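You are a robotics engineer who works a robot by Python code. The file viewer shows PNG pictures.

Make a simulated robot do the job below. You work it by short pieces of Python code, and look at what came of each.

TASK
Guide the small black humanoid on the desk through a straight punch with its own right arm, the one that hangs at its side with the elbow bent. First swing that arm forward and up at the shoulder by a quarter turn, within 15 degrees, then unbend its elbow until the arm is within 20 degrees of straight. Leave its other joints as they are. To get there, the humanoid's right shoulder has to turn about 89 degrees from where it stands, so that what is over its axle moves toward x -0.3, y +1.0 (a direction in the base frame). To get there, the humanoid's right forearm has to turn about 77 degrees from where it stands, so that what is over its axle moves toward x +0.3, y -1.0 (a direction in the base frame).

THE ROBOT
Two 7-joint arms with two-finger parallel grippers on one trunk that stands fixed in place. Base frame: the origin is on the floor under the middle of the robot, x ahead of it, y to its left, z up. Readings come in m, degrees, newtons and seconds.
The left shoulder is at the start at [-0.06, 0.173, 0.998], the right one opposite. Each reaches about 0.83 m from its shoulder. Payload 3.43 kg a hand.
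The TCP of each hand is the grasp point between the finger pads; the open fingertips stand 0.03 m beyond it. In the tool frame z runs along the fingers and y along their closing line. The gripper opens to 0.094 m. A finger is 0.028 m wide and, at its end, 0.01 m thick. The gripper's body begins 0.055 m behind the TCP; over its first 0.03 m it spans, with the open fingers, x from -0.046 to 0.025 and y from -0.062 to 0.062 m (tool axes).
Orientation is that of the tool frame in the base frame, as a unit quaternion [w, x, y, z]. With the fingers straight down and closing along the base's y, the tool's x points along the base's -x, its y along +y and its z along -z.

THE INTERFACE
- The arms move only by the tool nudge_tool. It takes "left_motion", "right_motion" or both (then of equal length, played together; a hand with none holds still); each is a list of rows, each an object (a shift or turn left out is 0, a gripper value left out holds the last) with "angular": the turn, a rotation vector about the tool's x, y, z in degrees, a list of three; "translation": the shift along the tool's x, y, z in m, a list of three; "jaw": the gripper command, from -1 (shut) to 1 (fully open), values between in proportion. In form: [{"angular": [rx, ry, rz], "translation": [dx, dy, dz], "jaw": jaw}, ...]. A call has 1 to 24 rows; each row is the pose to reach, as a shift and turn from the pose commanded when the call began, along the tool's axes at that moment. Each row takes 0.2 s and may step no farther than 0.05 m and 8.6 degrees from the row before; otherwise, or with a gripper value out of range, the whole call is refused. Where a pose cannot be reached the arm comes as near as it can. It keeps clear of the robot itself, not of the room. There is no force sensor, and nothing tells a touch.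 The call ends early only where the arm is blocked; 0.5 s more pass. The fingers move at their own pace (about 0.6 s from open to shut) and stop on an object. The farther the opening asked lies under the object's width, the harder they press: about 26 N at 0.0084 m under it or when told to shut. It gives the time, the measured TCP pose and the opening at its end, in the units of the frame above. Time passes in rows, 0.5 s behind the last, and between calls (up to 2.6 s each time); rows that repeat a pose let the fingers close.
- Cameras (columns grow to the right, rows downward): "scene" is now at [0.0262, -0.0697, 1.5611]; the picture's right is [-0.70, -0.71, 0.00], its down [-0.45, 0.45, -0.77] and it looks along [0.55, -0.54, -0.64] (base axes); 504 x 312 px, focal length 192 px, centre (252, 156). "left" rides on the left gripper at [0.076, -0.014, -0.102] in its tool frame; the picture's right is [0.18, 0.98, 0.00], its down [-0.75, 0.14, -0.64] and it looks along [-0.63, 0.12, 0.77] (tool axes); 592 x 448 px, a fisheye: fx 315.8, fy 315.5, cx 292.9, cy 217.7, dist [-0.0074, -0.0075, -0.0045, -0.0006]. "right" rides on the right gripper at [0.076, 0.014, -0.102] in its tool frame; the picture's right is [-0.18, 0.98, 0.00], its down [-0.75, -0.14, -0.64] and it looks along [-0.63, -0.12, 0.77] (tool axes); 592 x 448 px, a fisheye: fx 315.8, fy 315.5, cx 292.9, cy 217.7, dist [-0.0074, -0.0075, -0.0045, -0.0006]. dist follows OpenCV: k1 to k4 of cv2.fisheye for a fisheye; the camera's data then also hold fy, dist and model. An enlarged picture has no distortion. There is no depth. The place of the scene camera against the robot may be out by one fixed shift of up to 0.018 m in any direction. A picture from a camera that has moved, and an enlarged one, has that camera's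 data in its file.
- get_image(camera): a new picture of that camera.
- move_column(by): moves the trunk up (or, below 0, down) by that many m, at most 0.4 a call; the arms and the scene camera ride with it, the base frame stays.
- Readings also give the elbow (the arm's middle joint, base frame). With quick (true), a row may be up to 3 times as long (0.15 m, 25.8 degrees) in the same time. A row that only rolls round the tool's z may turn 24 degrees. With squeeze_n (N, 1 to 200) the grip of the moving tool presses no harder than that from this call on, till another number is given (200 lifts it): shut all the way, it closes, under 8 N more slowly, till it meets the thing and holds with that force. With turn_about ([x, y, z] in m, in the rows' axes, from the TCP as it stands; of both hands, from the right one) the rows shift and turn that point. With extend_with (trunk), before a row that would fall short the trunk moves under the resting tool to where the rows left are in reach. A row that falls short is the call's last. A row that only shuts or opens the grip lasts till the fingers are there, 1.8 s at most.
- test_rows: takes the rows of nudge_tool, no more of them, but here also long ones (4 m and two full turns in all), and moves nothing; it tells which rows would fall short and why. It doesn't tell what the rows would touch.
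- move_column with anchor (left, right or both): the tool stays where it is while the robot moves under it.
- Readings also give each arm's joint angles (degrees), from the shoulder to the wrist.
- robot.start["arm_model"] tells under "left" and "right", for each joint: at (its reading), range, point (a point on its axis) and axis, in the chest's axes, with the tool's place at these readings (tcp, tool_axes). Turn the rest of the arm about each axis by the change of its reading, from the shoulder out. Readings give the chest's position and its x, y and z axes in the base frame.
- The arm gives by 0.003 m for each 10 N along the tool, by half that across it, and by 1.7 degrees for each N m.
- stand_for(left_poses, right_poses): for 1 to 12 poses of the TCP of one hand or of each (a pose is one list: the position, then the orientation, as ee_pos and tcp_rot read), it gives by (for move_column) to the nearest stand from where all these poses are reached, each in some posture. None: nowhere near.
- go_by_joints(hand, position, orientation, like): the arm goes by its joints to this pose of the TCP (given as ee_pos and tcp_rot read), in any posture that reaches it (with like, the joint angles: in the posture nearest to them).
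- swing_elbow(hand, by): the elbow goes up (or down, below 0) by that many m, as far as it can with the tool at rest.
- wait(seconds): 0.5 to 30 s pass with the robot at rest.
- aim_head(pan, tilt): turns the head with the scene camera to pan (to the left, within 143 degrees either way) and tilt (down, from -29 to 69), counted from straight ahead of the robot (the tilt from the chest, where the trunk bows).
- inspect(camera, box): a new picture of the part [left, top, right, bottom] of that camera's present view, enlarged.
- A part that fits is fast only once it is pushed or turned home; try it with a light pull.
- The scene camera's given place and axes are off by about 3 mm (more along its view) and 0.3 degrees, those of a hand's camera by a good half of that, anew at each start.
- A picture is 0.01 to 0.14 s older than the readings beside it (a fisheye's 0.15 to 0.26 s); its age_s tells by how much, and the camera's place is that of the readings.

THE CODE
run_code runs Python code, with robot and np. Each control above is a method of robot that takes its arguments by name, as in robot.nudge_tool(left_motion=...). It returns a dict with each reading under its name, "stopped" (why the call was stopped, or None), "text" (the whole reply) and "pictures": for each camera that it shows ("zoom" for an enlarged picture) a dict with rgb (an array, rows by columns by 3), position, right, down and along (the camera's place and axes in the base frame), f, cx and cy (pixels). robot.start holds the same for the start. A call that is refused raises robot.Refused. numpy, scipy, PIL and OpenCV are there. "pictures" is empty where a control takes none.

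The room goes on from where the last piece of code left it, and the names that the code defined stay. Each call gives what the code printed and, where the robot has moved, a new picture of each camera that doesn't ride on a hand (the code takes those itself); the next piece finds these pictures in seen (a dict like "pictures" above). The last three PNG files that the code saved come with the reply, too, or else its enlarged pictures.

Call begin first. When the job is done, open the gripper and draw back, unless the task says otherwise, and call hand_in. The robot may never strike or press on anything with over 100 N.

Request:
begin()

```text
The code runs in /workdir/runs/start0.
time_s: 0.0
left_ee_pos: [0.2955, -0.0381, 1.082]
left_tcp_rot: [0.001, 0.0, 1.0, 0.0]
left_grip_width: 0.0938
left_joint angles: [-48.0, 20.2, -3.1, 85.3, -19.2, 83.2, 47.3]
left_elbow: [0.0835, 0.173, 1.2876]
right_ee_pos: [0.0265, -0.4319, 1.1091]
right_tcp_rot: [0.0, 0.0, 1.0, 0.0]
right_grip_width: 0.0938
right_joint angles: [26.5, -37.2, -17.8, 109.2, -19.3, 86.2, -46.4]
right_elbow: [-0.1741, -0.2072, 1.3001]
trunk travel left (down, up): [-0.275, 0.06]
chest position: [-0.0891, -0.0001, 1.0017]
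chest axes: [[0.9891, 0.0002, -0.1472], [-0.0002, 1.0, 0.0], [0.1472, 0.0, 0.9891]]
head pan, tilt: [-44.8, 39.8]
at 0 s; pictures: scene
```

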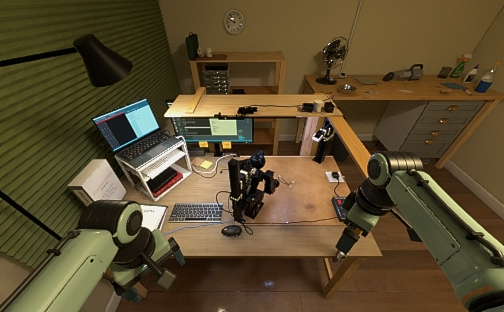

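```python
import json
from PIL import Image
print(robot.start.keys())
print(robot.start['text'])
print(json.dumps(robot.start['arm_model'], default=lambda o: np.array(o).tolist()))
r=robot.inspect(camera='scene', box=[205,135,305,245])
print(r['text'])
z=r['pictures']['zoom']
print({k:(v if k!='rgb' else v.shape) for k,v in z.items()})
Image.fromarray(z['rgb']).save('z0.png')
for c in ['left','right']:
    r=robot.get_image(camera=c)
    p=r['pictures'][c]
    print({k:(v if k!='rgb' else v.shape) for k,v in p.items()})
    Image.fromarray(p['rgb']).save(c+'0.png')
```

```text
dict_keys(['stopped', 'text', 'time_s', 'left_ee_pos', 'left_tcp_rot', 'left_grip_width', 'left_joint angles', 'left_elbow', 'right_ee_pos', 'right_tcp_rot', 'right_grip_width', 'right_joint angles', 'right_elbow', 'trunk travel left (down, up)', 'chest position', 'chest axes', 'head pan, tilt', 'pictures', 'arm_model'])
time_s: 0.0
left_ee_pos: [0.2955, -0.0381, 1.082]
left_tcp_rot: [0.001, 0.0, 1.0, 0.0]
left_grip_width: 0.0938
left_joint angles: [-48.0, 20.2, -3.1, 85.3, -19.2, 83.2, 47.3]
left_elbow: [0.0835, 0.173, 1.2876]
right_ee_pos: [0.0265, -0.4319, 1.1091]
right_tcp_rot: [0.0, 0.0, 1.0, 0.0]
right_grip_width: 0.0938
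right_joint angles: [26.5, -37.2, -17.8, 109.2, -19.3, 86.2, -46.4]
right_elbow: [-0.1741, -0.2072, 1.3001]
trunk travel left (down, up): [-0.275, 0.06]
chest position: [-0.0891, -0.0001, 1.0017]
chest axes: [[0.9891, 0.0002, -0.1472], [-0.0002, 1.0, 0.0], [0.1472, 0.0, 0.9891]]
head pan, tilt: [-44.8, 39.8]
{"left": {"at": [-47.98, 20.23, -3.1, 85.32, -19.19, 83.16, 47.28], "range": [[-129.0, 129.0], [-84.0, 118.0], [-147.0, 147.0], [2.0, 147.0], [-164.0, 164.0], [-115.0, 115.0], [-172.0, 172.0]], "point": [[0.03, 0.1192, -0.1485], [0.03, 0.1734, 0.0], [0.0524, 0.1812, 0.0938], [0.1283, 0.1732, 0.3091], [0.1997, 0.1087, 0.3419], [0.3381, -0.0389, 0.3381], [0.3484, -0.0389, 0.2689]], "axis": [[0.0, 0.3429, 0.9394], [0.7429, 0.6288, -0.2295], [-0.2315, -0.0804, -0.9695], [0.7079, 0.6697, -0.2246], [-0.684, 0.7292, 0.0186], [0.7265, 0.6787, 0.1081], [-0.1472, 0.0, 0.9891]], "slides": [false, false, false, false, false, false, false], "tcp": [0.3683, -0.0389, 0.1354], "tool_axes": [[-0.9891, -0.0003, -0.1472], [-0.0003, 1.0, 0.0], [0.1472, 0.0, -0.9891]]}, "right": {"at": [26.47, -37.18, -17.83, 109.21, -19.28, 86.18, -46.4], "range": [[-129.0, 129.0], [-84.0, 118.0], [-147.0, 147.0], [2.0, 147.0], [-164.0, 164.0], [-115.0, 115.0], [-172.0, 172.0]], "point": [[0.03, -0.1192, -0.1485], [0.03, -0.1734, 0.0], [-0.0223, -0.1754, 0.0813], [-0.1252, -0.2074, 0.2828], [-0.0712, -0.2859, 0.3182], [0.0685, -0.4321, 0.3254], [0.0788, -0.4321, 0.2562]], "axis": [[0.0, 0.3429, -0.9394], [0.4457, 0.8409, 0.307], [-0.541, -0.0202, 0.8408], [0.6427, 0.6349, 0.4287], [0.6903, -0.7227, 0.0355], [0.7164, 0.6895, 0.1066], [0.1472, -0.0001, -0.9891]], "slides": [false, false, false, false, false, false, false], "tcp": [0.0986, -0.4321, 0.1227], "tool_axes": [[-0.9891, 0.0001, -0.1472], [0.0001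, 1.0, -0.0001], [0.1472, -0.0001, -0.9891]]}}
2.84 times; it has an f, cx and cy of its own
{'position': array([ 0.0262, -0.0697,  1.5611]), 'right': array([-0.7045, -0.7098,  0.    ]), 'down': array([-0.4541,  0.4507, -0.7685]), 'along': array([ 0.5455, -0.5414, -0.6398]), 'f': 545.7, 'cx': 243.5, 'cy': 59.6, 'age_s': 0.023, 'rgb': (312, 504, 3)}
{'position': array([ 0.2192, -0.0539,  1.1845]), 'right': array([-1.855e-01,  9.826e-01, -4.000e-04]), 'down': array([0.7531, 0.1424, 0.6423]), 'along': array([ 0.6312,  0.1189, -0.7664]), 'f': 315.8, 'cx': 292.9, 'cy': 217.7, 'fy': 315.5, 'dist': array([-0.0074, -0.0075, -0.0045, -0.0006]), 'model': 'fisheye', 'age_s': 0.219, 'rgb': (448, 592, 3)}
{'position': array([-0.0498, -0.4181,  1.2112]), 'right': array([ 1.838e-01,  9.829e-01, -4.000e-04]), 'down': array([ 0.7537, -0.1407,  0.6421]), 'along': array([ 0.6311, -0.1183, -0.7667]), 'f': 315.8, 'cx': 292.9, 'cy': 217.7, 'fy': 315.5, 'dist': array([-0.0074, -0.0075, -0.0045, -0.0006]), 'model': 'fisheye', 'age_s': 0.179, 'rgb': (448, 592, 3)}
at 0 s; pictures: z0.png, left0.png, right0.png
```

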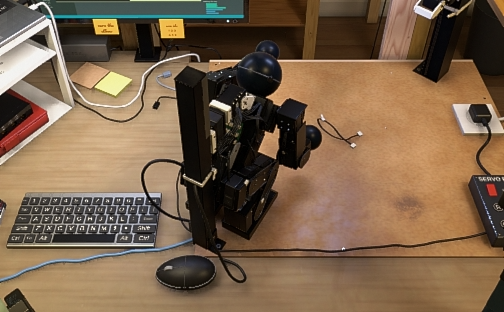

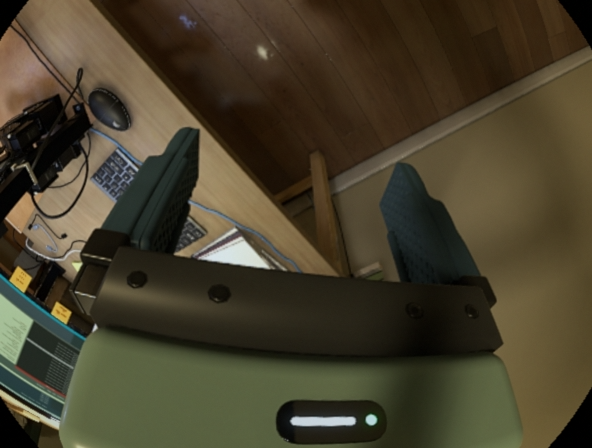

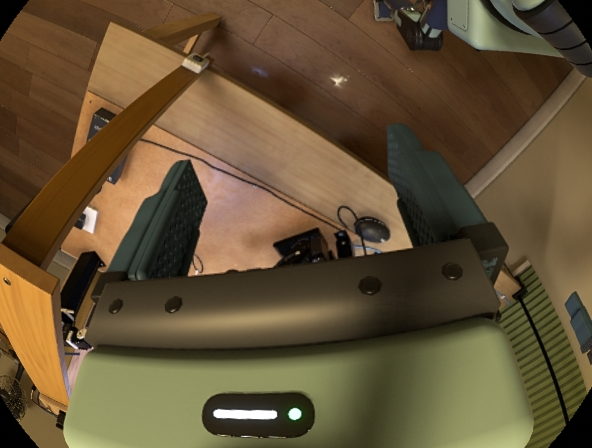

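```python
def save(p,name,scale=2):
    im=Image.fromarray(p['rgb'])
    im=im.resize((int(im.width*scale),int(im.height*scale)),Image.LANCZOS)
    im.save(name)
def gam(p,name,scale=2,g=0.6):
    a=(255*(p['rgb']/255.)**g).astype(np.uint8)
    im=Image.fromarray(a)
    im=im.resize((int(im.width*scale),int(im.height*scale)),Image.LANCZOS)
    im.save(name)
r=robot.inspect(camera='scene', box=[222,148,296,200]); zA=r['pictures']['zoom']; print(r['text']); gam(zA,'a.png')
r=robot.inspect(camera='scene', box=[215,180,295,232]); zB=r['pictures']['zoom']; gam(zB,'b.png')
r=robot.inspect(camera='scene', box=[150,80,400,300]); zC=r['pictures']['zoom']; gam(zC,'c.png',g=0.8)
```

```text
6.00 times; it has an f, cx and cy of its own
at 0 s; pictures: a.png, b.png, c.png
```

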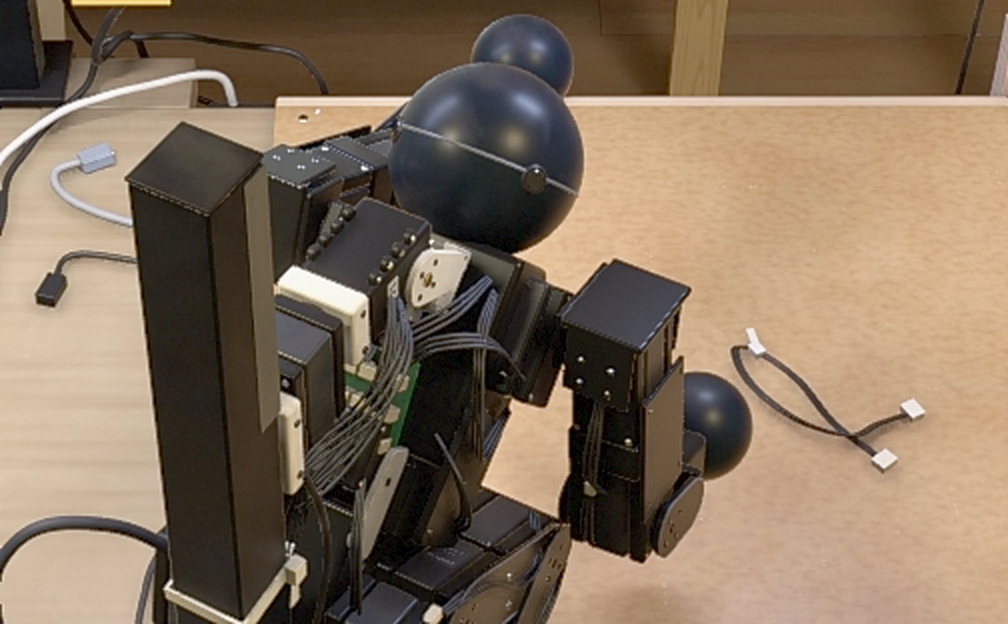

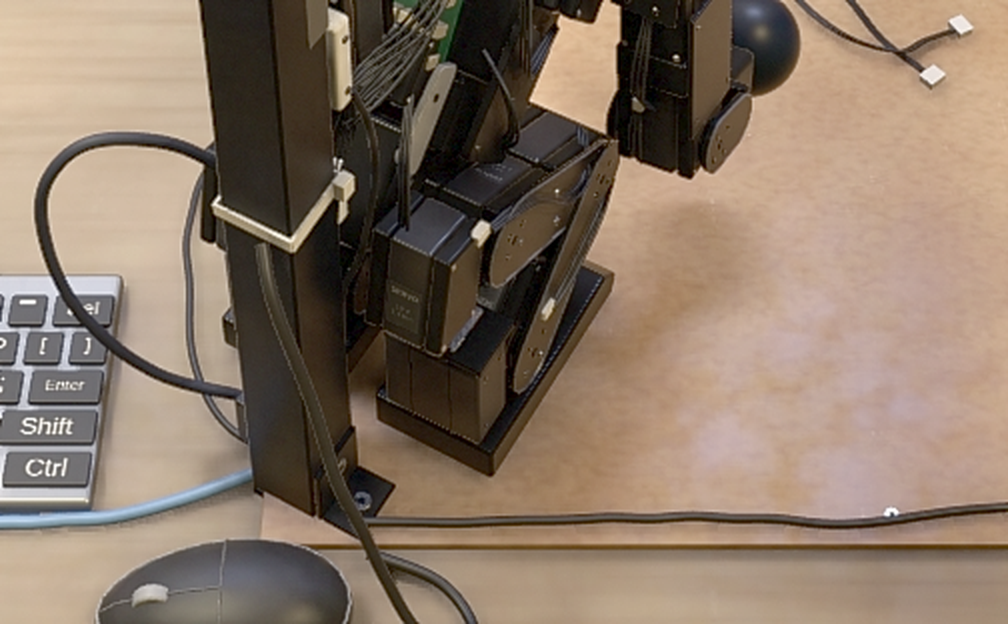

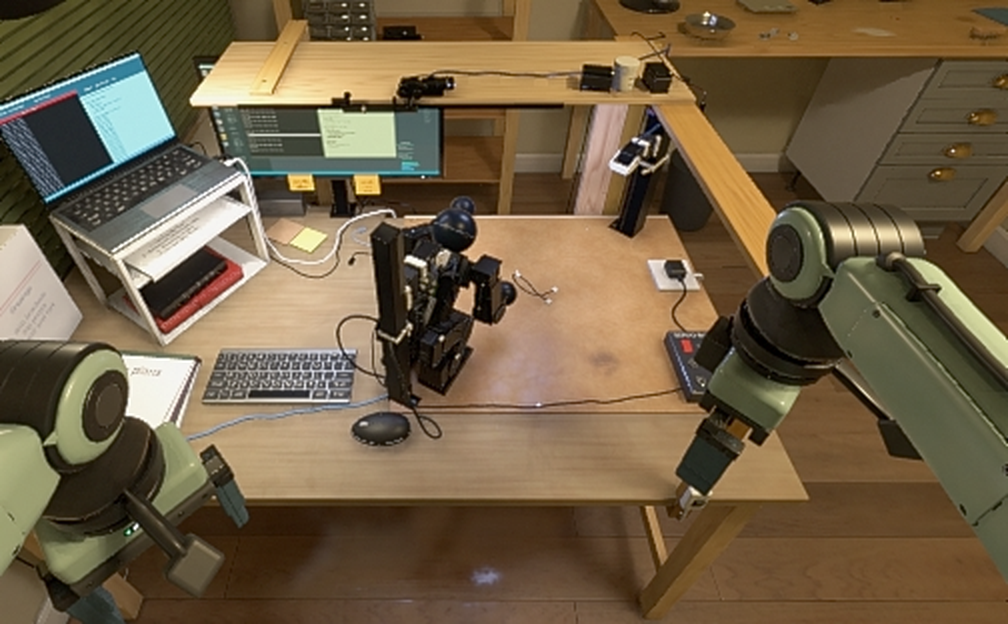

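```python
import cv2
from scipy.spatial.transform import Rotation as Rot
np.set_printoptions(precision=4,suppress=True)
def ray(p,u,v):
    fy=p.get('fy',p['f'])
    x=(u-p['cx'])/p['f']; y=(v-p['cy'])/fy
    if p.get('model')=='fisheye':
        td=np.hypot(x,y); k=p['dist']; t=td
        for i in range(20):
            t=td/(1+k[0]*t**2+k[1]*t**4+k[2]*t**6+k[3]*t**8)
        d=np.array([x/td*np.sin(t),y/td*np.sin(t),np.cos(t)]) if td>1e-9 else np.array([0,0,1.])
    else:
        d=np.array([x,y,1.]); d/=np.linalg.norm(d)
    D=d[0]*np.array(p['right'])+d[1]*np.array(p['down'])+d[2]*np.array(p['along'])
    return np.array(p['position']),D/np.linalg.norm(D)
def proj(p,X):
    d=np.array(X)-p['position']; x=d@p['right']; y=d@p['down']; z=d@p['along']
    fy=p.get('fy',p['f'])
    if p.get('model')=='fisheye':
        rr=np.hypot(x,y); t=np.arctan2(rr,z); k=p['dist']
        td=t*(1+k[0]*t**2+k[1]*t**4+k[2]*t**6+k[3]*t**8)
        return np.array([p['cx']+p['f']*td*x/rr,p['cy']+fy*td*y/rr])
    return np.array([p['cx']+p['f']*x/z,p['cy']+fy*y/z])
def tri(obs):
    A=np.zeros((3,3));b=np.zeros(3);R=[]
    for p,u,v in obs:
        o,d=ray(p,u,v);M=np.eye(3)-np.outer(d,d);A+=M;b+=M@o;R.append((o,M))
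    X=np.linalg.solve(A,b)
    return X,[round(float(np.linalg.norm(M@(X-o))),4) for o,M in R]
def onz(p,u,v,z):
    o,d=ray(p,u,v);return o+d*(z-o[2])/d[2]
L0=robot.get_image(camera='left')['pictures']['left']
R0=robot.get_image(camera='right')['pictures']['right']
S0=robot.get_image(camera='scene')['pictures']['scene']
print('mouse',tri([(L0,110,108),(R0,372,229),(zC,380/2,428/2)]))
print('desk corner',tri([(R0,110,22),(zC,807/2,497/2)]))
print('clamp',tri([(R0,196,63),(zC,690/2,500/2)]))
print('shelf corner',tri([(R0,3,243),(zC,693/2,100/2)]))
print('foot corner',tri([(R0,273,243),(zB,612/2,275/2)]))
gam(R0,'a.png',g=0.7);gam(L0,'b.png',g=0.7)
```

```text
mouse (array([ 0.4229, -0.3323,  0.7163]), [0.0029, 0.002, 0.004])
desk corner (array([-0.1067, -0.7082,  0.7215]), [0.0001, 0.0001])
clamp (array([ 0.0147, -0.5867,  0.7131]), [0.0014, 0.0014])
shelf corner (array([ 2.8032, -8.9604, -2.8177]), [0.0988, 0.0988])
foot corner (array([ 0.4235, -0.553 ,  0.7163]), [0.0025, 0.0025])
at 0 s; pictures: a.png, b.png
```

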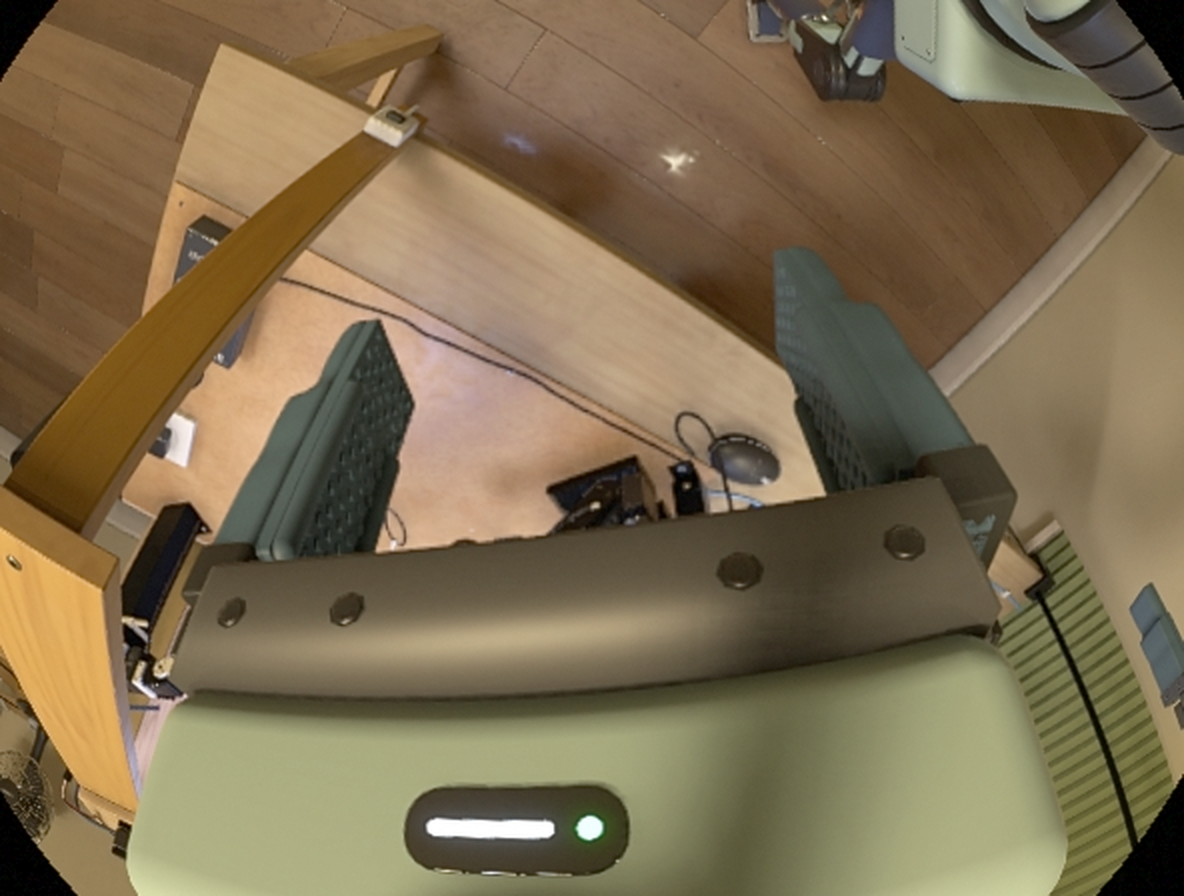

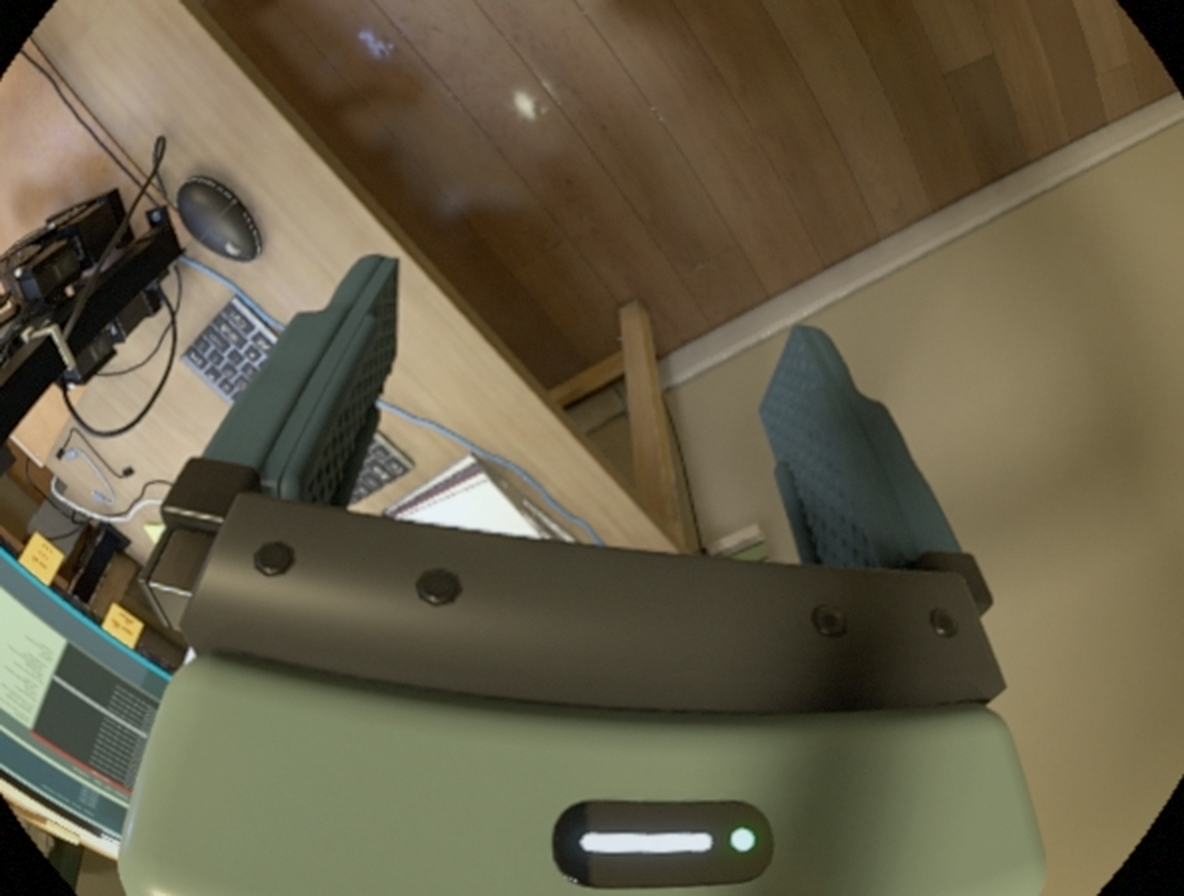

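```python
print('shelf corner',tri([(R0,110/2,555/2),(zC,693/2,100/2)]))
print('shelf corner',tri([(R0,107/2,590/2),(zC,693/2,100/2)]))
print('beam top',tri([(R0,45/2,505/2),(zC,665/2,105/2)]))
for nm,(u,v) in dict(postbase=(315,517),footheel=(493,475),foottoe=(613,290),boardcorner=(265,548)).items():
    print(nm,onz(zB,u/2,v/2,0.715))
for nm,(u,v) in dict(deskR=(807,497),deskL=(250,500),farR=(668,215),boardL=(398,215)).items():
    print(nm,onz(zC,u/2,v/2,0.715))
for z in [0.85,0.9,0.95,1.0,1.05,1.1]:
    print(z,'posttop',onz(zA,195/2,168/2,z),'shoulder',onz(zA,628/2,303/2,z),'elbow',onz(zA,678/2,517/2,z),'fist',onz(zA,700/2,425/2,z))
```

```text
shelf corner (array([ 0.3585, -1.1248,  0.9316]), [0.1007, 0.1007])
shelf corner (array([ 0.4017, -1.1947,  0.9167]), [0.0805, 0.0805])
beam top (array([ 2.999 , -7.996 , -2.6236]), [0.0426, 0.0426])
postbase [ 0.4306 -0.384   0.715 ]
footheel [ 0.3933 -0.4485  0.715 ]
foottoe [ 0.4202 -0.5507  0.715 ]
boardcorner [ 0.4345 -0.3607  0.715 ]
deskR [-0.1078 -0.7131  0.715 ]
deskL [ 0.4756 -0.1192  0.715 ]
farR [ 0.3573 -1.1821  0.715 ]
boardL [ 0.819 -0.717  0.715]
0.85 posttop [ 0.669  -0.5605  0.85  ] shoulder [ 0.469  -0.6365  0.85  ] elbow [ 0.3763 -0.5607  0.85  ] fist [ 0.4014 -0.6042  0.85  ]
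0.9 posttop [ 0.6238 -0.526   0.9   ] shoulder [ 0.4379 -0.5967  0.9   ] elbow [ 0.3517 -0.5262  0.9   ] fist [ 0.375  -0.5666  0.9   ]
0.95 posttop [ 0.5786 -0.4915  0.95  ] shoulder [ 0.4067 -0.5568  0.95  ] elbow [ 0.327  -0.4917  0.95  ] fist [ 0.3486 -0.5291  0.95  ]
1.0 posttop [ 0.5334 -0.457   1.    ] shoulder [ 0.3756 -0.517   1.    ] elbow [ 0.3024 -0.4571  1.    ] fist [ 0.3222 -0.4915  1.    ]
1.05 posttop [ 0.4882 -0.4225  1.05  ] shoulder [ 0.3445 -0.4771  1.05  ] elbow [ 0.2778 -0.4226  1.05  ] fist [ 0.2959 -0.4539  1.05  ]
1.1 posttop [ 0.443 -0.388  1.1  ] shoulder [ 0.3133 -0.4373  1.1   ] elbow [ 0.2532 -0.3881  1.1   ] fist [ 0.2695 -0.4163  1.1   ]
at 0 s; pictures: none, as the robot has not moved
```

```python
for z in [1.05,1.1,1.12,1.14,1.16,1.18,1.2]:
    print(z,'R0 corner',onz(R0,110/2,555/2,z),'c2',onz(R0,0,485/2,z),'posttopR',onz(R0,82/2,530/2,z),'posttopL',onz(R0,10/2,480/2,z),'far',onz(R0,135/2,800/2,z))
for z in [1.1,1.14,1.18]:
    print(z,[onz(zC,u/2,v/2,z) for u,v in [(652,105),(693,100),(755,255),(775,210),(190,105),(233,42),(662,38)]])
r=robot.inspect(camera='scene', box=[300,90,440,300]); zD=r['pictures']['zoom']; gam(zD,'a.png',g=0.8)
r=robot.inspect(camera='right', box=[0,30,240,420]); zE=r['pictures']['zoom']; gam(zE,'b.png',g=0.8)
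```

```text
1.05 R0 corner [ 0.1184 -0.7092  1.05  ] c2 [ 0.0588 -0.7665  1.05  ] posttopR [ 0.0982 -0.7159  1.05  ] posttopL [ 0.0571 -0.7504  1.05  ] far [ 0.7347 -1.3408  1.05  ]
1.1 R0 corner [ 0.0662 -0.6189  1.1   ] c2 [ 0.0251 -0.6584  1.1   ] posttopR [ 0.0523 -0.6235  1.1   ] posttopL [ 0.0239 -0.6473  1.1   ] far [ 0.4914 -1.0546  1.1   ]
1.12 R0 corner [ 0.0454 -0.5828  1.12  ] c2 [ 0.0116 -0.6152  1.12  ] posttopR [ 0.0339 -0.5866  1.12  ] posttopL [ 0.0107 -0.6061  1.12  ] far [ 0.3941 -0.9401  1.12  ]
1.14 R0 corner [ 0.0245 -0.5467  1.14  ] c2 [-0.0018 -0.572   1.14  ] posttopR [ 0.0156 -0.5496  1.14  ] posttopL [-0.0026 -0.5649  1.14  ] far [ 0.2967 -0.8256  1.14  ]
1.16 R0 corner [ 0.0036 -0.5106  1.16  ] c2 [-0.0153 -0.5288  1.16  ] posttopR [-0.0028 -0.5127  1.16  ] posttopL [-0.0159 -0.5236  1.16  ] far [ 0.1994 -0.7112  1.16  ]
1.18 R0 corner [-0.0172 -0.4744  1.18  ] c2 [-0.0288 -0.4855  1.18  ] posttopR [-0.0212 -0.4757  1.18  ] posttopL [-0.0291 -0.4824  1.18  ] far [ 0.102  -0.5967  1.18  ]
1.2 R0 corner [-0.0381 -0.4383  1.2   ] c2 [-0.0423 -0.4423  1.2   ] posttopR [-0.0395 -0.4388  1.2   ] posttopL [-0.0424 -0.4412  1.2   ] far [ 0.0047 -0.4822  1.2   ]
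1.1 [array([ 0.3713, -0.9367,  1.1   ]), array([ 0.3292, -1.0051,  1.1   ]), array([ 0.0954, -0.68  ,  1.1   ]), array([ 0.1109, -0.7873,  1.1   ]), array([ 0.9396, -0.3642,  1.1   ]), array([ 1.1411, -0.5562,  1.1   ]), array([ 0.5056, -1.2276,  1.1   ])]
1.14 [array([ 0.3414, -0.8615,  1.14  ]), array([ 0.303, -0.924,  1.14 ]), array([ 0.0894, -0.627 ,  1.14  ]), array([ 0.1035, -0.725 ,  1.14  ]), array([ 0.8604, -0.3386,  1.14  ]), array([ 1.0444, -0.514 ,  1.14  ]), array([ 0.464 , -1.1272,  1.14  ])]
1.18 [array([ 0.3114, -0.7863,  1.18  ]), array([ 0.2767, -0.8428,  1.18  ]), array([ 0.0834, -0.5741,  1.18  ]), array([ 0.0962, -0.6628,  1.18  ]), array([ 0.7811, -0.3131,  1.18  ]), array([ 0.9476, -0.4718,  1.18  ]), array([ 0.4224, -1.0267,  1.18  ])]
at 0 s; pictures: a.png, b.png
```

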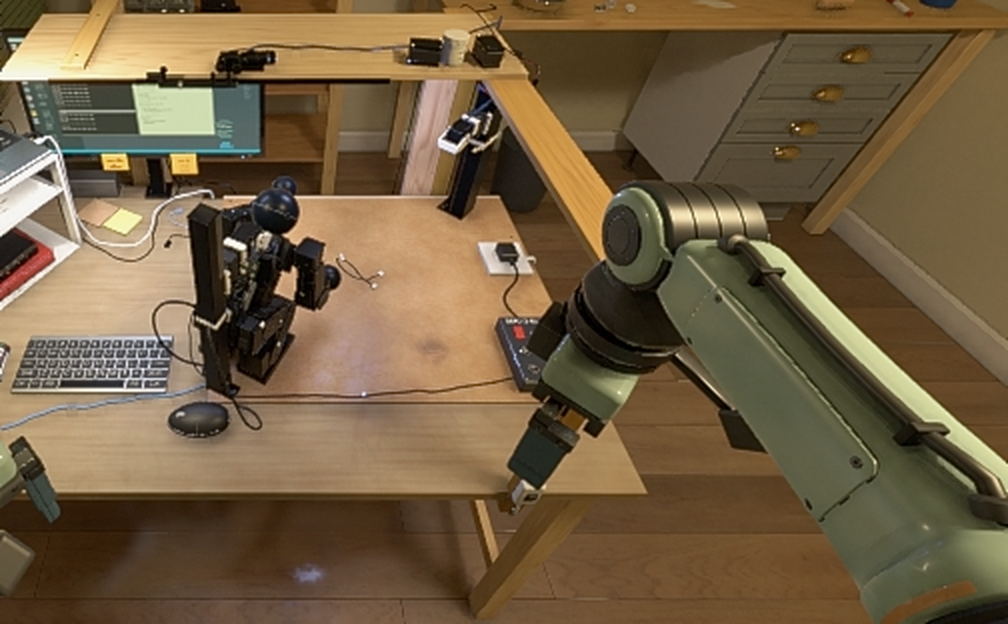

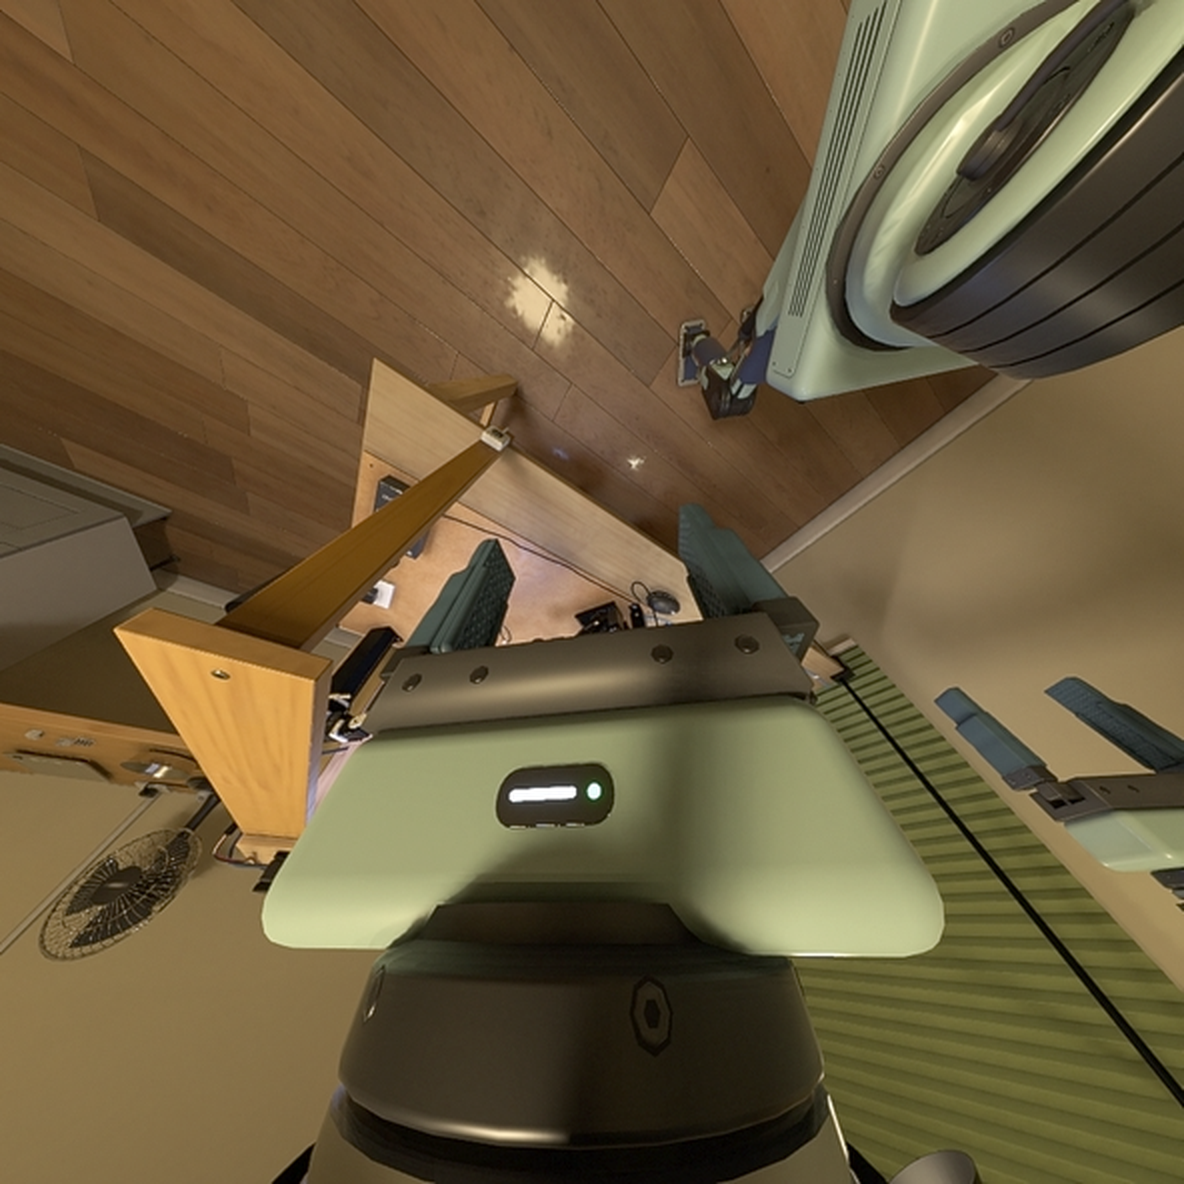

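```python
from scipy.optimize import least_squares
AM=robot.start['arm_model']
state=dict(robot.start)
def upd(r):
    for k,v in r.items():
        if k not in('pictures','text'): state[k]=v
    return r
def fk(q,side='right',st=None):
    st=st or state
    m=AM[side]; P=np.array(m['point']);A=np.array(m['axis']);dq=np.radians(np.array(q)-np.array(m['at']))
    R=np.eye(3);t=np.zeros(3);pts=[];axs=[]
    for i in range(7):
        pts.append(R@P[i]+t);axs.append(R@A[i])
        Ri=Rot.from_rotvec(A[i]/np.linalg.norm(A[i])*dq[i]).as_matrix()
        t=t+R@(P[i]-Ri@P[i]);R=R@Ri
    tcp=R@np.array(m['tcp'])+t; T=R@np.array(m['tool_axes']).T
    C=np.array(st['chest axes']).T;c=np.array(st['chest position'])
    return C@tcp+c,C@T,np.array([C@p+c for p in pts])
print(fk(state['right_joint angles']))
def q2R(q): return Rot.from_quat([q[1],q[2],q[3],q[0]]).as_matrix()
def R2q(R):
    q=Rot.from_matrix(R).as_quat();return [float(q[3]),float(q[0]),float(q[1]),float(q[2])]
def frame(z,x):
    z=np.array(z,float);z/=np.linalg.norm(z);x=np.array(x,float);x-=z*(x@z);x/=np.linalg.norm(x)
    return np.column_stack([x,np.cross(z,x),z])
def ik(p,R,q0,side='right',w=0.0005,st=None):
    rg=np.array(AM[side]['range']);q0=np.clip(q0,rg[:,0]+2.1,rg[:,1]-2.1)
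    def f(q):
        t,T,_=fk(q,side,st)
        return np.r_[(t-p)*10,Rot.from_matrix(T@R.T).as_rotvec(),w*np.radians(q-q0)]
    s=least_squares(f,q0,bounds=(rg[:,0]+2,rg[:,1]-2))
    return s.x,np.linalg.norm(s.fun[:3])/10,np.degrees(np.linalg.norm(s.fun[3:6]))
fw=np.array([0.287,-0.958,0]);lf=np.array([0.958,0.287,0]);up=np.array([0,0,1.])
rng=np.random.default_rng(0)
def explore(p,R,n=25,side='right'):
    rg=np.array(AM[side]['range']);out=[]
    for i in range(n):
        q,e,a=ik(p,R,rng.uniform(rg[:,0],rg[:,1]),side)
        if e<0.002 and a<1:
            pts=fk(q,side)[2];out.append((q,pts))
    out.sort(key=lambda o:o[0][0])
    for q,pts in out: print(np.round(q),'elb',pts[3].round(3),'wr',pts[5].round(3))
    print('--',len(out))
explore(np.array([0.36,-0.52,0.93]),frame(lf,up))
explore(np.array([0.36,-0.52,0.93]),frame(lf,-up))
```

```text
(array([ 0.0264, -0.4322,  1.1087]), array([[-1.    ,  0.    , -0.0003],
       [ 0.    ,  1.    , -0.0006],
       [ 0.0003, -0.0007, -1.    ]]), array([[-0.0813, -0.1193,  0.8504],
       [-0.0594, -0.1735,  0.9973],
       [-0.0992, -0.1755,  1.0854],
       [-0.1713, -0.2074,  1.2998],
       [-0.1127, -0.2859,  1.327 ],
       [ 0.0266, -0.4321,  1.3136],
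       [ 0.0265, -0.4321,  1.2437]]))
[-74. -82. -79.  96.  -5.  28.  86.] elb [-0.121 -0.488  0.946] wr [ 0.164 -0.579  0.93 ]
[  18.   49.  -65.   96.  -50. -113. -135.] elb [ 0.192 -0.343  1.112] wr [ 0.164 -0.579  0.93 ]
[  18.   49.  -65.   96.  -50. -113. -135.] elb [ 0.192 -0.343  1.112] wr [ 0.164 -0.579  0.93 ]
[ 21.  45. -59.  96. 125. 109.  41.] elb [ 0.177 -0.354  1.127] wr [ 0.164 -0.579  0.93 ]
[  35.  116. -145.   96. -121.  106.  124.] elb [ 0.151 -0.312  0.793] wr [ 0.164 -0.579  0.93 ]
[ 47.  32. -17.  96. 105.  89.  32.] elb [ 0.096 -0.405  1.164] wr [ 0.164 -0.579  0.93 ]
[  50.   32.  -13.   96.  -77.  -87. -148.] elb [ 0.089 -0.408  1.165] wr [ 0.164 -0.579  0.93 ]
[  56.   31.   -5.   96.  -79.  -84. -149.] elb [ 0.075 -0.416  1.165] wr [ 0.164 -0.579  0.93 ]
[70. 32. 14. 96. 94. 76. 30.] elb [ 0.042 -0.434  1.162] wr [ 0.164 -0.579  0.93 ]
[78. 33. 26. 96. 90. 71. 30.] elb [ 0.022 -0.444  1.157] wr [ 0.164 -0.579  0.93 ]
[ 85. 116. 145.  96. 101. -58. -48.] elb [-0.042 -0.417  0.783] wr [ 0.164 -0.579  0.93 ]
[ 85. 115. 145.  96. -79.  58. 132.] elb [-0.042 -0.417  0.784] wr [ 0.164 -0.579  0.93 ]
[  92.   39.   47.   96. -100.  -60. -149.] elb [-0.021 -0.464  1.136] wr [ 0.164 -0.579  0.93 ]
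[  94.   40.   50.   96. -101.  -58. -149.] elb [-0.027 -0.467  1.132] wr [ 0.164 -0.579  0.93 ]
[99. 45. 59. 96. 73. 52. 33.] elb [-0.048 -0.475  1.115] wr [ 0.164 -0.579  0.93 ]
[ 103.   51.   68.   96. -116.  -46. -144.] elb [-0.07  -0.484  1.091] wr [ 0.164 -0.579  0.93 ]
[104.  54.  72.  96.  60.  43.  39.] elb [-0.08  -0.487  1.079] wr [ 0.164 -0.579  0.93 ]
[105.  84. 103.  96. -12.  28.  91.] elb [-0.121 -0.486  0.934] wr [ 0.164 -0.579  0.93 ]
[107.  78.  97.  96.   7.  28.  76.] elb [-0.12  -0.491  0.966] wr [ 0.164 -0.579  0.93 ]
[ 107.   74.   93.   96. -162.  -29. -113.] elb [-0.118 -0.492  0.986] wr [ 0.164 -0.579  0.93 ]
[107.  69.  88.  96.  31.  31.  58.] elb [-0.112 -0.493  1.01 ] wr [ 0.164 -0.579  0.93 ]
[ 107.   70.   89.   96. -152.  -30. -120.] elb [-0.114 -0.493  1.005] wr [ 0.164 -0.579  0.93 ]
-- 22
[ -78.  -49. -114.   96.   67.   48. -145.] elb [-0.064 -0.482  1.099] wr [ 0.164 -0.579  0.93 ]
[ -74.  -62.  -99.   96.   46.   36. -133.] elb [-0.1   -0.492  1.043] wr [ 0.164 -0.579  0.93 ]
[ -73.  -69.  -92.   96. -148.  -31.   57.] elb [-0.111 -0.493  1.013] wr [ 0.164 -0.579  0.93 ]
[  18.   49.  -65.   96.  -50. -113.   45.] elb [ 0.192 -0.343  1.112] wr [ 0.164 -0.579  0.93 ]
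[  18.   49.  -65.   96.  -50. -113.   45.] elb [ 0.192 -0.343  1.112] wr [ 0.164 -0.579  0.93 ]
[  28.  110. -135.   96.   50. -113.  118.] elb [ 0.18  -0.301  0.819] wr [ 0.164 -0.579  0.93 ]
[  33.  114. -142.   96. -124.  108.  -58.] elb [ 0.16  -0.309  0.8  ] wr [ 0.164 -0.579  0.93 ]
[  35.  116. -145.   96.   59. -106.  124.] elb [ 0.151 -0.312  0.793] wr [ 0.164 -0.579  0.93 ]
[  35.  116. -145.   96. -121.  106.  -56.] elb [ 0.151 -0.312  0.793] wr [ 0.164 -0.579  0.93 ]
[ 51.  31. -12.  96. -77. -87.  31.] elb [ 0.087 -0.41   1.165] wr [ 0.164 -0.579  0.93 ]
[ 53.  31.  -9.  96. -78. -85.  31.] elb [ 0.081 -0.413  1.165] wr [ 0.164 -0.579  0.93 ]
[ 56.  31.  -4.  96. -80. -83.  31.] elb [ 0.073 -0.417  1.166] wr [ 0.164 -0.579  0.93 ]
[ 61.  31.   1.  96. -82. -81.  30.] elb [ 0.064 -0.422  1.165] wr [ 0.164 -0.579  0.93 ]
[ 63.  31.   4.  96. -83. -80.  30.] elb [ 0.059 -0.425  1.165] wr [ 0.164 -0.579  0.93 ]
[ 80.  34.  29.  96. -91. -70.  30.] elb [ 0.016 -0.447  1.155] wr [ 0.164 -0.579  0.93 ]
[ 85. 116. 145.  96. -79.  58. -48.] elb [-0.042 -0.417  0.784] wr [ 0.164 -0.579  0.93 ]
[  94.   40.   50.   96. -101.  -58.   31.] elb [-0.027 -0.467  1.132] wr [ 0.164 -0.579  0.93 ]
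[104.  90. 109.  96. 151. -31. 104.] elb [-0.117 -0.478  0.903] wr [ 0.164 -0.579  0.93 ]
[105.  86. 105.  96. 162. -29.  96.] elb [-0.12  -0.484  0.924] wr [ 0.164 -0.579  0.93 ]
[105.  86. 105.  96. 162. -29.  96.] elb [-0.12  -0.484  0.924] wr [ 0.164 -0.579  0.93 ]
[ 106.   61.   80.   96.   48.   36. -134.] elb [-0.098 -0.492  1.047] wr [ 0.164 -0.579  0.93 ]
[ 107.   66.   85.   96.   38.   33. -128.] elb [-0.107 -0.493  1.026] wr [ 0.164 -0.579  0.93 ]
-- 22
at 0 s; pictures: none, as the robot has not moved
```

```python
from scipy.spatial.transform import Slerp
cmd={}
def sync(side='right'):
    cmd[side]=(np.array(state[side+'_ee_pos'],float),q2R(state[side+'_tcp_rot']))
sync('right');sync('left')
def interp(p0,R0_,p1,R1,ds=0.02,da=6):
    ang=np.degrees(Rot.from_matrix(R0_.T@R1).magnitude())
    n=int(max(1,np.ceil(np.linalg.norm(p1-p0)/ds),np.ceil(ang/da)))
    rv=Rot.from_matrix(R0_.T@R1).as_rotvec()
    return [(p0+(p1-p0)*k/n,R0_@Rot.from_rotvec(rv*k/n).as_matrix()) for k in range(1,n+1)]
def mkrows(path,base,jaw=None):
    p0,R0_=base;rows=[]
    for p,R in path:
        d={'translation':(R0_.T@(p-p0)).tolist(),'angular':np.degrees(Rot.from_matrix(R0_.T@R).as_rotvec()).tolist()}
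        if jaw is not None:d['jaw']=float(jaw)
        rows.append(d)
    return rows
def show(side='right'):
    p=np.array(state[side+'_ee_pos']);R=q2R(state[side+'_tcp_rot'])
    print('t',state['time_s'],'pos',p,'err mm',((p-cmd[side][0])*1000).round(1),'rot err',np.degrees(Rot.from_matrix(R@cmd[side][1].T).as_rotvec()).round(2),'w',state[side+'_grip_width'],'q',state[side+'_joint angles'],'elb',state[side+'_elbow'],'stopped',state['stopped'])
def play(path,side='right',jaw=None,**kw):
    for i in range(0,len(path),24):
        ch=path[i:i+24]
        r=upd(robot.nudge_tool(**{side+'_motion':mkrows(ch,cmd[side],jaw)},**kw))
        cmd[side]=ch[-1]
        show(side)
        if r['stopped'] or np.linalg.norm(np.array(state[side+'_ee_pos'])-cmd[side][0])>0.012:
            print(r['text']);sync(side);return False
    return True
def goto(p,R=None,side='right',jaw=None,ds=0.02,da=6,**kw):
    R=cmd[side][1] if R is None else R
    return play(interp(*cmd[side],np.array(p,float),R,ds,da),side,jaw,**kw)
def seg_clear(a,b):
    # distance of the segment's points to the post and the plank / shelf
    out=[9,9,9]
    for s in np.linspace(0,1,12):
        x=a+(b-a)*s
        u=(x[0]+x[1])/2**.5; v=(x[0]-x[1])/2**.5
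        def box(u0,u1,v0,v1,z0,z1): return np.linalg.norm([max(u0-u,0,u-u1),max(v0-v,0,v-v1),max(z0-x[2],0,x[2]-z1)])
        out[0]=min(out[0],box(-0.43,-0.38,0.40,0.45,0.7,1.13))
        out[1]=min(out[1],box(-0.45,-0.37,0.40,0.95,1.10,1.14))
        out[2]=min(out[2],box(-0.47,0.38,0.85,1.15,1.10,1.16))
    return np.array(out)
def sim(path,side='right',every=3,q=None):
    q=np.array(state[side+'_joint angles']) if q is None else q
    for i,(p,R) in enumerate(path):
        q,e,a=ik(p,R,q,side)
        if i%every==0 or i==len(path)-1:
            t,T,pts=fk(q,side)
            print(i,np.round(q),'e%.3f'%e,'elb',pts[3].round(2),'wr',pts[5].round(2),'fore',seg_clear(pts[3],pts[5]).round(2),'hand',seg_clear(pts[5],t).round(2))
    return q
p0,R0c=cmd['right']
pA=np.array([0.13,-0.36,1.13])
RV=frame([0.85,-0.35,-0.4],up);pV=np.array([0.23,-0.44,1.07])
path1=interp(p0,R0c,pA,R0c)
path2=interp(pA,R0c,pV,RV)
print(len(path1),len(path2),np.degrees(Rot.from_matrix(R0c.T@RV).as_rotvec()))
sim(path1+path2)
```

```text
7 27 [  87.9155   17.3919 -134.1341]
0 [ 27. -37. -15. 109. -18.  87. -44.] e0.000 elb [-0.17 -0.21  1.3 ] wr [ 0.04 -0.42  1.32] fore [0.23 0.22 0.55] hand [0.13 0.12 0.52]
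3 [ 27. -34.  -6. 109. -15.  87. -36.] e0.000 elb [-0.15 -0.21  1.31] wr [ 0.09 -0.39  1.33] fore [0.26 0.25 0.54] hand [0.18 0.17 0.51]
6 [ 27. -31.   3. 106. -13.  88. -27.] e0.000 elb [-0.13 -0.22  1.31] wr [ 0.13 -0.36  1.33] fore [0.3  0.29 0.53] hand [0.22 0.21 0.5 ]
9 [ 25. -30.   6. 109. -22.  83. -35.] e0.000 elb [-0.13 -0.22  1.31] wr [ 0.14 -0.33  1.33] fore [0.32 0.3  0.54] hand [0.22 0.21 0.49]
12 [ 22. -31.   9. 114. -32.  78. -42.] e0.000 elb [-0.14 -0.22  1.31] wr [ 0.15 -0.31  1.31] fore [0.32 0.31 0.55] hand [0.22 0.21 0.48]
15 [ 20. -33.  10. 120. -41.  70. -50.] e0.000 elb [-0.15 -0.22  1.31] wr [ 0.14 -0.29  1.29] fore [0.33 0.32 0.56] hand [0.22 0.21 0.46]
18 [ 17. -35.   9. 126. -51.  62. -57.] e0.000 elb [-0.16 -0.22  1.3 ] wr [ 0.13 -0.28  1.26] fore [0.32 0.31 0.57] hand [0.22 0.21 0.45]
21 [ 16. -37.   7. 133. -62.  52. -64.] e0.000 elb [-0.17 -0.22  1.3 ] wr [ 0.12 -0.27  1.24] fore [0.31 0.3  0.58] hand [0.23 0.22 0.43]
24 [ 14. -39.   2. 138. -76.  40. -70.] e0.000 elb [-0.19 -0.23  1.29] wr [ 0.1  -0.28  1.21] fore [0.29 0.28 0.58] hand [0.23 0.22 0.42]
27 [ 13. -40.  -5. 142. -94.  28. -73.] e0.000 elb [-0.2  -0.23  1.29] wr [ 0.08 -0.3   1.19] fore [0.26 0.25 0.58] hand [0.23 0.22 0.4 ]
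30 [   5.  -41.  -18.  143. -116.   20.  -74.] e0.000 elb [-0.21 -0.26  1.27] wr [ 0.06 -0.33  1.17] fore [0.23 0.22 0.57] hand [0.21 0.2  0.39]
33 [  -6.  -43.  -32.  141. -133.   12.  -82.] e0.000 elb [-0.22 -0.3   1.25] wr [ 0.06 -0.37  1.15] fore [0.19 0.18 0.55] hand [0.19 0.18 0.38]
at 0 s; pictures: none, as the robot has not moved
```

```python
goto(np.array([0.15,-0.35,1.14]))
RV=frame([0.80,-0.25,-0.5],up);pV=np.array([0.25,-0.47,1.06])
explore(pV,RV,n=40)
```

```text
t 2.2 pos [ 0.1491 -0.35    1.1393] err mm [-0.9  0.  -0.7] rot err [-0.11  0.    0.  ] w 0.0938 q [26.7, -28.1, 6.4, 102.9, -12.5, 89.6, -23.7] elb [-0.1201, -0.2228, 1.3131] stopped None
[-73. -82. -34. 130.  76. -79.  34.] elb [-0.137 -0.488  0.973] wr [ 0.082 -0.417  1.165]
[-73. -82. -34. 130.  76. -79.  34.] elb [-0.137 -0.488  0.973] wr [ 0.082 -0.417  1.165]
[ -70.   32. -145.  130.   97.   59.   68.] elb [ 0.056 -0.151  1.3  ] wr [ 0.082 -0.417  1.165]
[-58. -71. -40. 130.  83. -60.  37.] elb [-0.191 -0.465  1.051] wr [ 0.082 -0.417  1.165]
[ -41.   48. -136.  130.  -75.  -84. -107.] elb [ 0.16  -0.136  1.233] wr [ 0.082 -0.417  1.165]
[-38. -54. -45. 130.  92. -34.  39.] elb [-0.217 -0.406  1.159] wr [ 0.082 -0.417  1.165]
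[ -33.  -51.  -45.  130.  -86.   29. -142.] elb [-0.216 -0.39   1.182] wr [ 0.082 -0.417  1.165]
[ -33.   54. -135.  130.  109.   93.   76.] elb [ 0.193 -0.141  1.198] wr [ 0.082 -0.417  1.165]
[ -31.  -49.  -44.  130.  -84.   26. -142.] elb [-0.215 -0.383  1.19 ] wr [ 0.082 -0.417  1.165]
[ -26.   59. -136.  130.  -68. -100. -102.] elb [ 0.215 -0.149  1.169] wr [ 0.082 -0.417  1.165]
[ -25.  -45.  -44.  130.  -80.   20. -144.] elb [-0.209 -0.363  1.214] wr [ 0.082 -0.417  1.165]
[ -16.  -39.  -41.  130.  -66.   11. -155.] elb [-0.194 -0.332  1.246] wr [ 0.082 -0.417  1.165]
[ -15.   68. -139.  130.  -60. -113.  -95.] elb [ 0.245 -0.173  1.108] wr [ 0.082 -0.417  1.165]
[ -15.  -39.  -41.  130.  -65.   11. -156.] elb [-0.193 -0.331  1.248] wr [ 0.082 -0.417  1.165]
[-14. -38. -41. 130. 118. -10.  22.] elb [-0.191 -0.328  1.251] wr [ 0.082 -0.417  1.165]
[ -12.  -37.  -40.  130.  -55.    8. -164.] elb [-0.187 -0.322  1.256] wr [ 0.082 -0.417  1.165]
[ -10.  -36.  -40.  130.  -49.    7. -170.] elb [-0.184 -0.318  1.26 ] wr [ 0.082 -0.417  1.165]
[ -10.  -36.  -40.  130.  -49.    7. -170.] elb [-0.184 -0.318  1.26 ] wr [ 0.082 -0.417  1.165]
[ -10.  -36.  -40.  130.  -49.    7. -170.] elb [-0.184 -0.318  1.26 ] wr [ 0.082 -0.417  1.165]
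[ -6. -34. -38. 130. -23.   5. 165.] elb [-0.176 -0.307  1.269] wr [ 0.082 -0.417  1.165]
[ -6. -34. -38. 130. 161.  -5. -19.] elb [-0.175 -0.305  1.27 ] wr [ 0.082 -0.417  1.165]
[ -4. -33. -37. 130.  -4.   5. 147.] elb [-0.172 -0.301  1.273] wr [ 0.082 -0.417  1.165]
[ -4. -33. -37. 130.  -2.   5. 145.] elb [-0.172 -0.301  1.274] wr [ 0.082 -0.417  1.165]
[  -0.  -32.  -35.  130. -154.   -5.  -63.] elb [-0.165 -0.293  1.28 ] wr [ 0.082 -0.417  1.165]
[  33.  -24.  -16.  130.  -99.  -21. -111.] elb [-0.104 -0.235  1.313] wr [ 0.082 -0.417  1.165]
[ 46. -23.  -6. 130.  85.  27.  67.] elb [-0.081 -0.218  1.318] wr [ 0.082 -0.417  1.165]
[ 49. -23.  -4. 130.  85.  28.  67.] elb [-0.076 -0.214  1.319] wr [ 0.082 -0.417  1.165]
[  59.  -23.    2.  130.  -93.  -32. -113.] elb [-0.06  -0.204  1.32 ] wr [ 0.082 -0.417  1.165]
[ 76. -24.  15. 130.  91.  40.  66.] elb [-0.027 -0.185  1.32 ] wr [ 0.082 -0.417  1.165]
[ 78. -24.  16. 130.  91.  41.  66.] elb [-0.024 -0.183  1.32 ] wr [ 0.082 -0.417  1.165]
[110.  80. 145. 130.  78. -76.  34.] elb [-0.149 -0.485  0.986] wr [ 0.082 -0.417  1.165]
[ 112.  -33.   36.  130.  -83.  -60. -112.] elb [ 0.061 -0.149  1.297] wr [ 0.082 -0.417  1.165]
[ 127.   67.  138.  130.  -95.   54. -142.] elb [-0.202 -0.453  1.078] wr [ 0.082 -0.417  1.165]
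-- 33
at 2 s; pictures: scene
```

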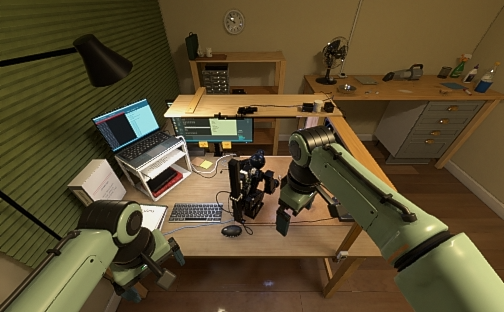

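```python
qn=np.array(state['right_joint angles'])
pV=np.array([0.24,-0.455,1.08])
qV,e,a=ik(pV,RV,np.array([49,-23,-4,130,85,28,67.]));print(qV,e,a)
for s in np.linspace(0,1,9):
    t,T,pts=fk(qn+(qV-qn)*s);print(round(s,2),t,T[:,2],T[:,0],'wr',pts[5])
# cartesian alternative
p0,R0c=cmd['right']
Rm=Rot.from_rotvec([0,0,-np.radians(120)]).as_matrix()@R0c
pa=interp(p0,R0c,p0,Rm,da=8);pb=interp(p0,Rm,pV,RV)
sim(pa+pb)
```

```text
[ 51.2886 -28.1743  -2.1225 130.6986  78.6516  29.3486  75.4393] 5.121377094068115e-09 1.1440073506562056e-05
0.0 [ 0.1496 -0.3498  1.1403] [ 0.0005 -0.0024 -1.    ] [-1.      0.0008 -0.0005] wr [ 0.1495 -0.3494  1.3452]
0.12 [ 0.1744 -0.3315  1.1227] [ 0.1349  0.1378 -0.9812] [-0.9512  0.2952 -0.0893] wr [ 0.1469 -0.3598  1.3237]
0.25 [ 0.2    -0.3197  1.1124] [ 0.2838  0.2437 -0.9274] [-0.7973  0.5972 -0.0871] wr [ 0.1418 -0.3697  1.3024]
0.38 [ 0.2247 -0.3174  1.1078] [ 0.4397  0.2985 -0.847 ] [-0.5427  0.8398  0.0142] wr [ 0.1346 -0.3787  1.2814]
0.5 [ 0.2461 -0.3267  1.1065] [ 0.5899  0.2918 -0.7528] [-0.2193  0.9553  0.1983] wr [ 0.1253 -0.3865  1.2608]
0.62 [ 0.2613 -0.3477  1.1056] [ 0.7185  0.2211 -0.6594] [0.1152 0.8972 0.4263] wr [ 0.1141 -0.393   1.2407]
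0.75 [ 0.267  -0.3787  1.1023] [ 0.8083  0.0939 -0.5811] [0.3873 0.6585 0.6452] wr [ 0.1013 -0.398   1.2213]
0.88 [ 0.2604 -0.4161  1.0942] [ 0.845  -0.0731 -0.5296] [0.527  0.2804 0.8022] wr [ 0.0872 -0.4012  1.2027]
1.0 [ 0.24  -0.455  1.08 ] [ 0.8197 -0.2562 -0.5123] [ 0.489  -0.1528  0.8588] wr [ 0.072  -0.4025  1.1849]
0 [ 29. -28.   7. 103. -12.  89. -17.] e0.000 elb [-0.12 -0.22  1.31] wr [ 0.15 -0.35  1.34] fore [0.32 0.31 0.53] hand [0.24 0.23 0.5 ]
3 [ 37. -29.  11. 103.  -9.  89.   3.] e0.000 elb [-0.11 -0.2   1.32] wr [ 0.15 -0.35  1.34] fore [0.32 0.31 0.53] hand [0.24 0.23 0.5 ]
6 [ 44. -30.  14. 103.  -5.  88.  23.] e0.000 elb [-0.1  -0.18  1.32] wr [ 0.15 -0.35  1.34] fore [0.32 0.31 0.53] hand [0.24 0.23 0.5 ]
9 [ 52. -31.  18. 103.  -2.  88.  43.] e0.000 elb [-0.09 -0.17  1.32] wr [ 0.15 -0.35  1.34] fore [0.32 0.31 0.53] hand [0.24 0.23 0.5 ]
12 [ 61. -32.  21. 103.   2.  88.  62.] e0.000 elb [-0.07 -0.15  1.32] wr [ 0.15 -0.35  1.34] fore [0.32 0.31 0.53] hand [0.24 0.23 0.5 ]
15 [ 67. -33.  21. 103.   8.  86.  76.] e0.000 elb [-0.06 -0.14  1.32] wr [ 0.14 -0.36  1.34] fore [0.31 0.3  0.53] hand [0.24 0.23 0.49]
18 [ 68. -32.  15. 107.  18.  78.  81.] e0.000 elb [-0.06 -0.15  1.32] wr [ 0.12 -0.39  1.32] fore [0.27 0.26 0.52] hand [0.23 0.22 0.46]
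21 [ 68. -32.  11. 111.  29.  68.  84.] e0.000 elb [-0.06 -0.15  1.32] wr [ 0.1  -0.41  1.3 ] fore [0.24 0.22 0.51] hand [0.21 0.2  0.44]
24 [ 67. -31.   7. 118.  42.  58.  86.] e0.000 elb [-0.06 -0.15  1.32] wr [ 0.08 -0.41  1.26] fore [0.2  0.19 0.51] hand [0.19 0.18 0.41]
27 [ 64. -30.   5. 124.  57.  46.  84.] e0.000 elb [-0.07 -0.16  1.32] wr [ 0.07 -0.41  1.22] fore [0.18 0.17 0.51] hand [0.17 0.16 0.38]
30 [ 60. -28.   3. 131.  81.  33.  74.] e0.000 elb [-0.07 -0.18  1.32] wr [ 0.07 -0.4   1.18] fore [0.17 0.16 0.52] hand [0.17 0.16 0.36]
at 2 s; pictures: none, as the robot has not moved
```

```python
ok=play(pa)
if ok: ok=play(pb)
def look(side='right'):
    return robot.get_image(camera=side)['pictures'][side]
robot.wait(seconds=0.5)
V1=look();gam(V1,'a.png',g=0.7)
```

```text
t 5.8 pos [ 0.1495 -0.35    1.1394] err mm [-0.5  0.  -0.6] rot err [ 0.2   0.11 -0.25] w 0.0938 q [66.8, -33.3, 22.7, 102.8, 4.6, 88.1, 74.1] elb [-0.0596, -0.134, 1.3191] stopped None
t 9.4 pos [ 0.2396 -0.4566  1.0805] err mm [-0.4 -1.6  0.5] rot err [ 0.13 -0.08  0.12] w 0.0938 q [57.2, -28.0, 1.4, 130.8, 81.1, 32.5, 73.9] elb [-0.0786, -0.1815, 1.3225] stopped None
at 10 s; pictures: scene, a.png
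```

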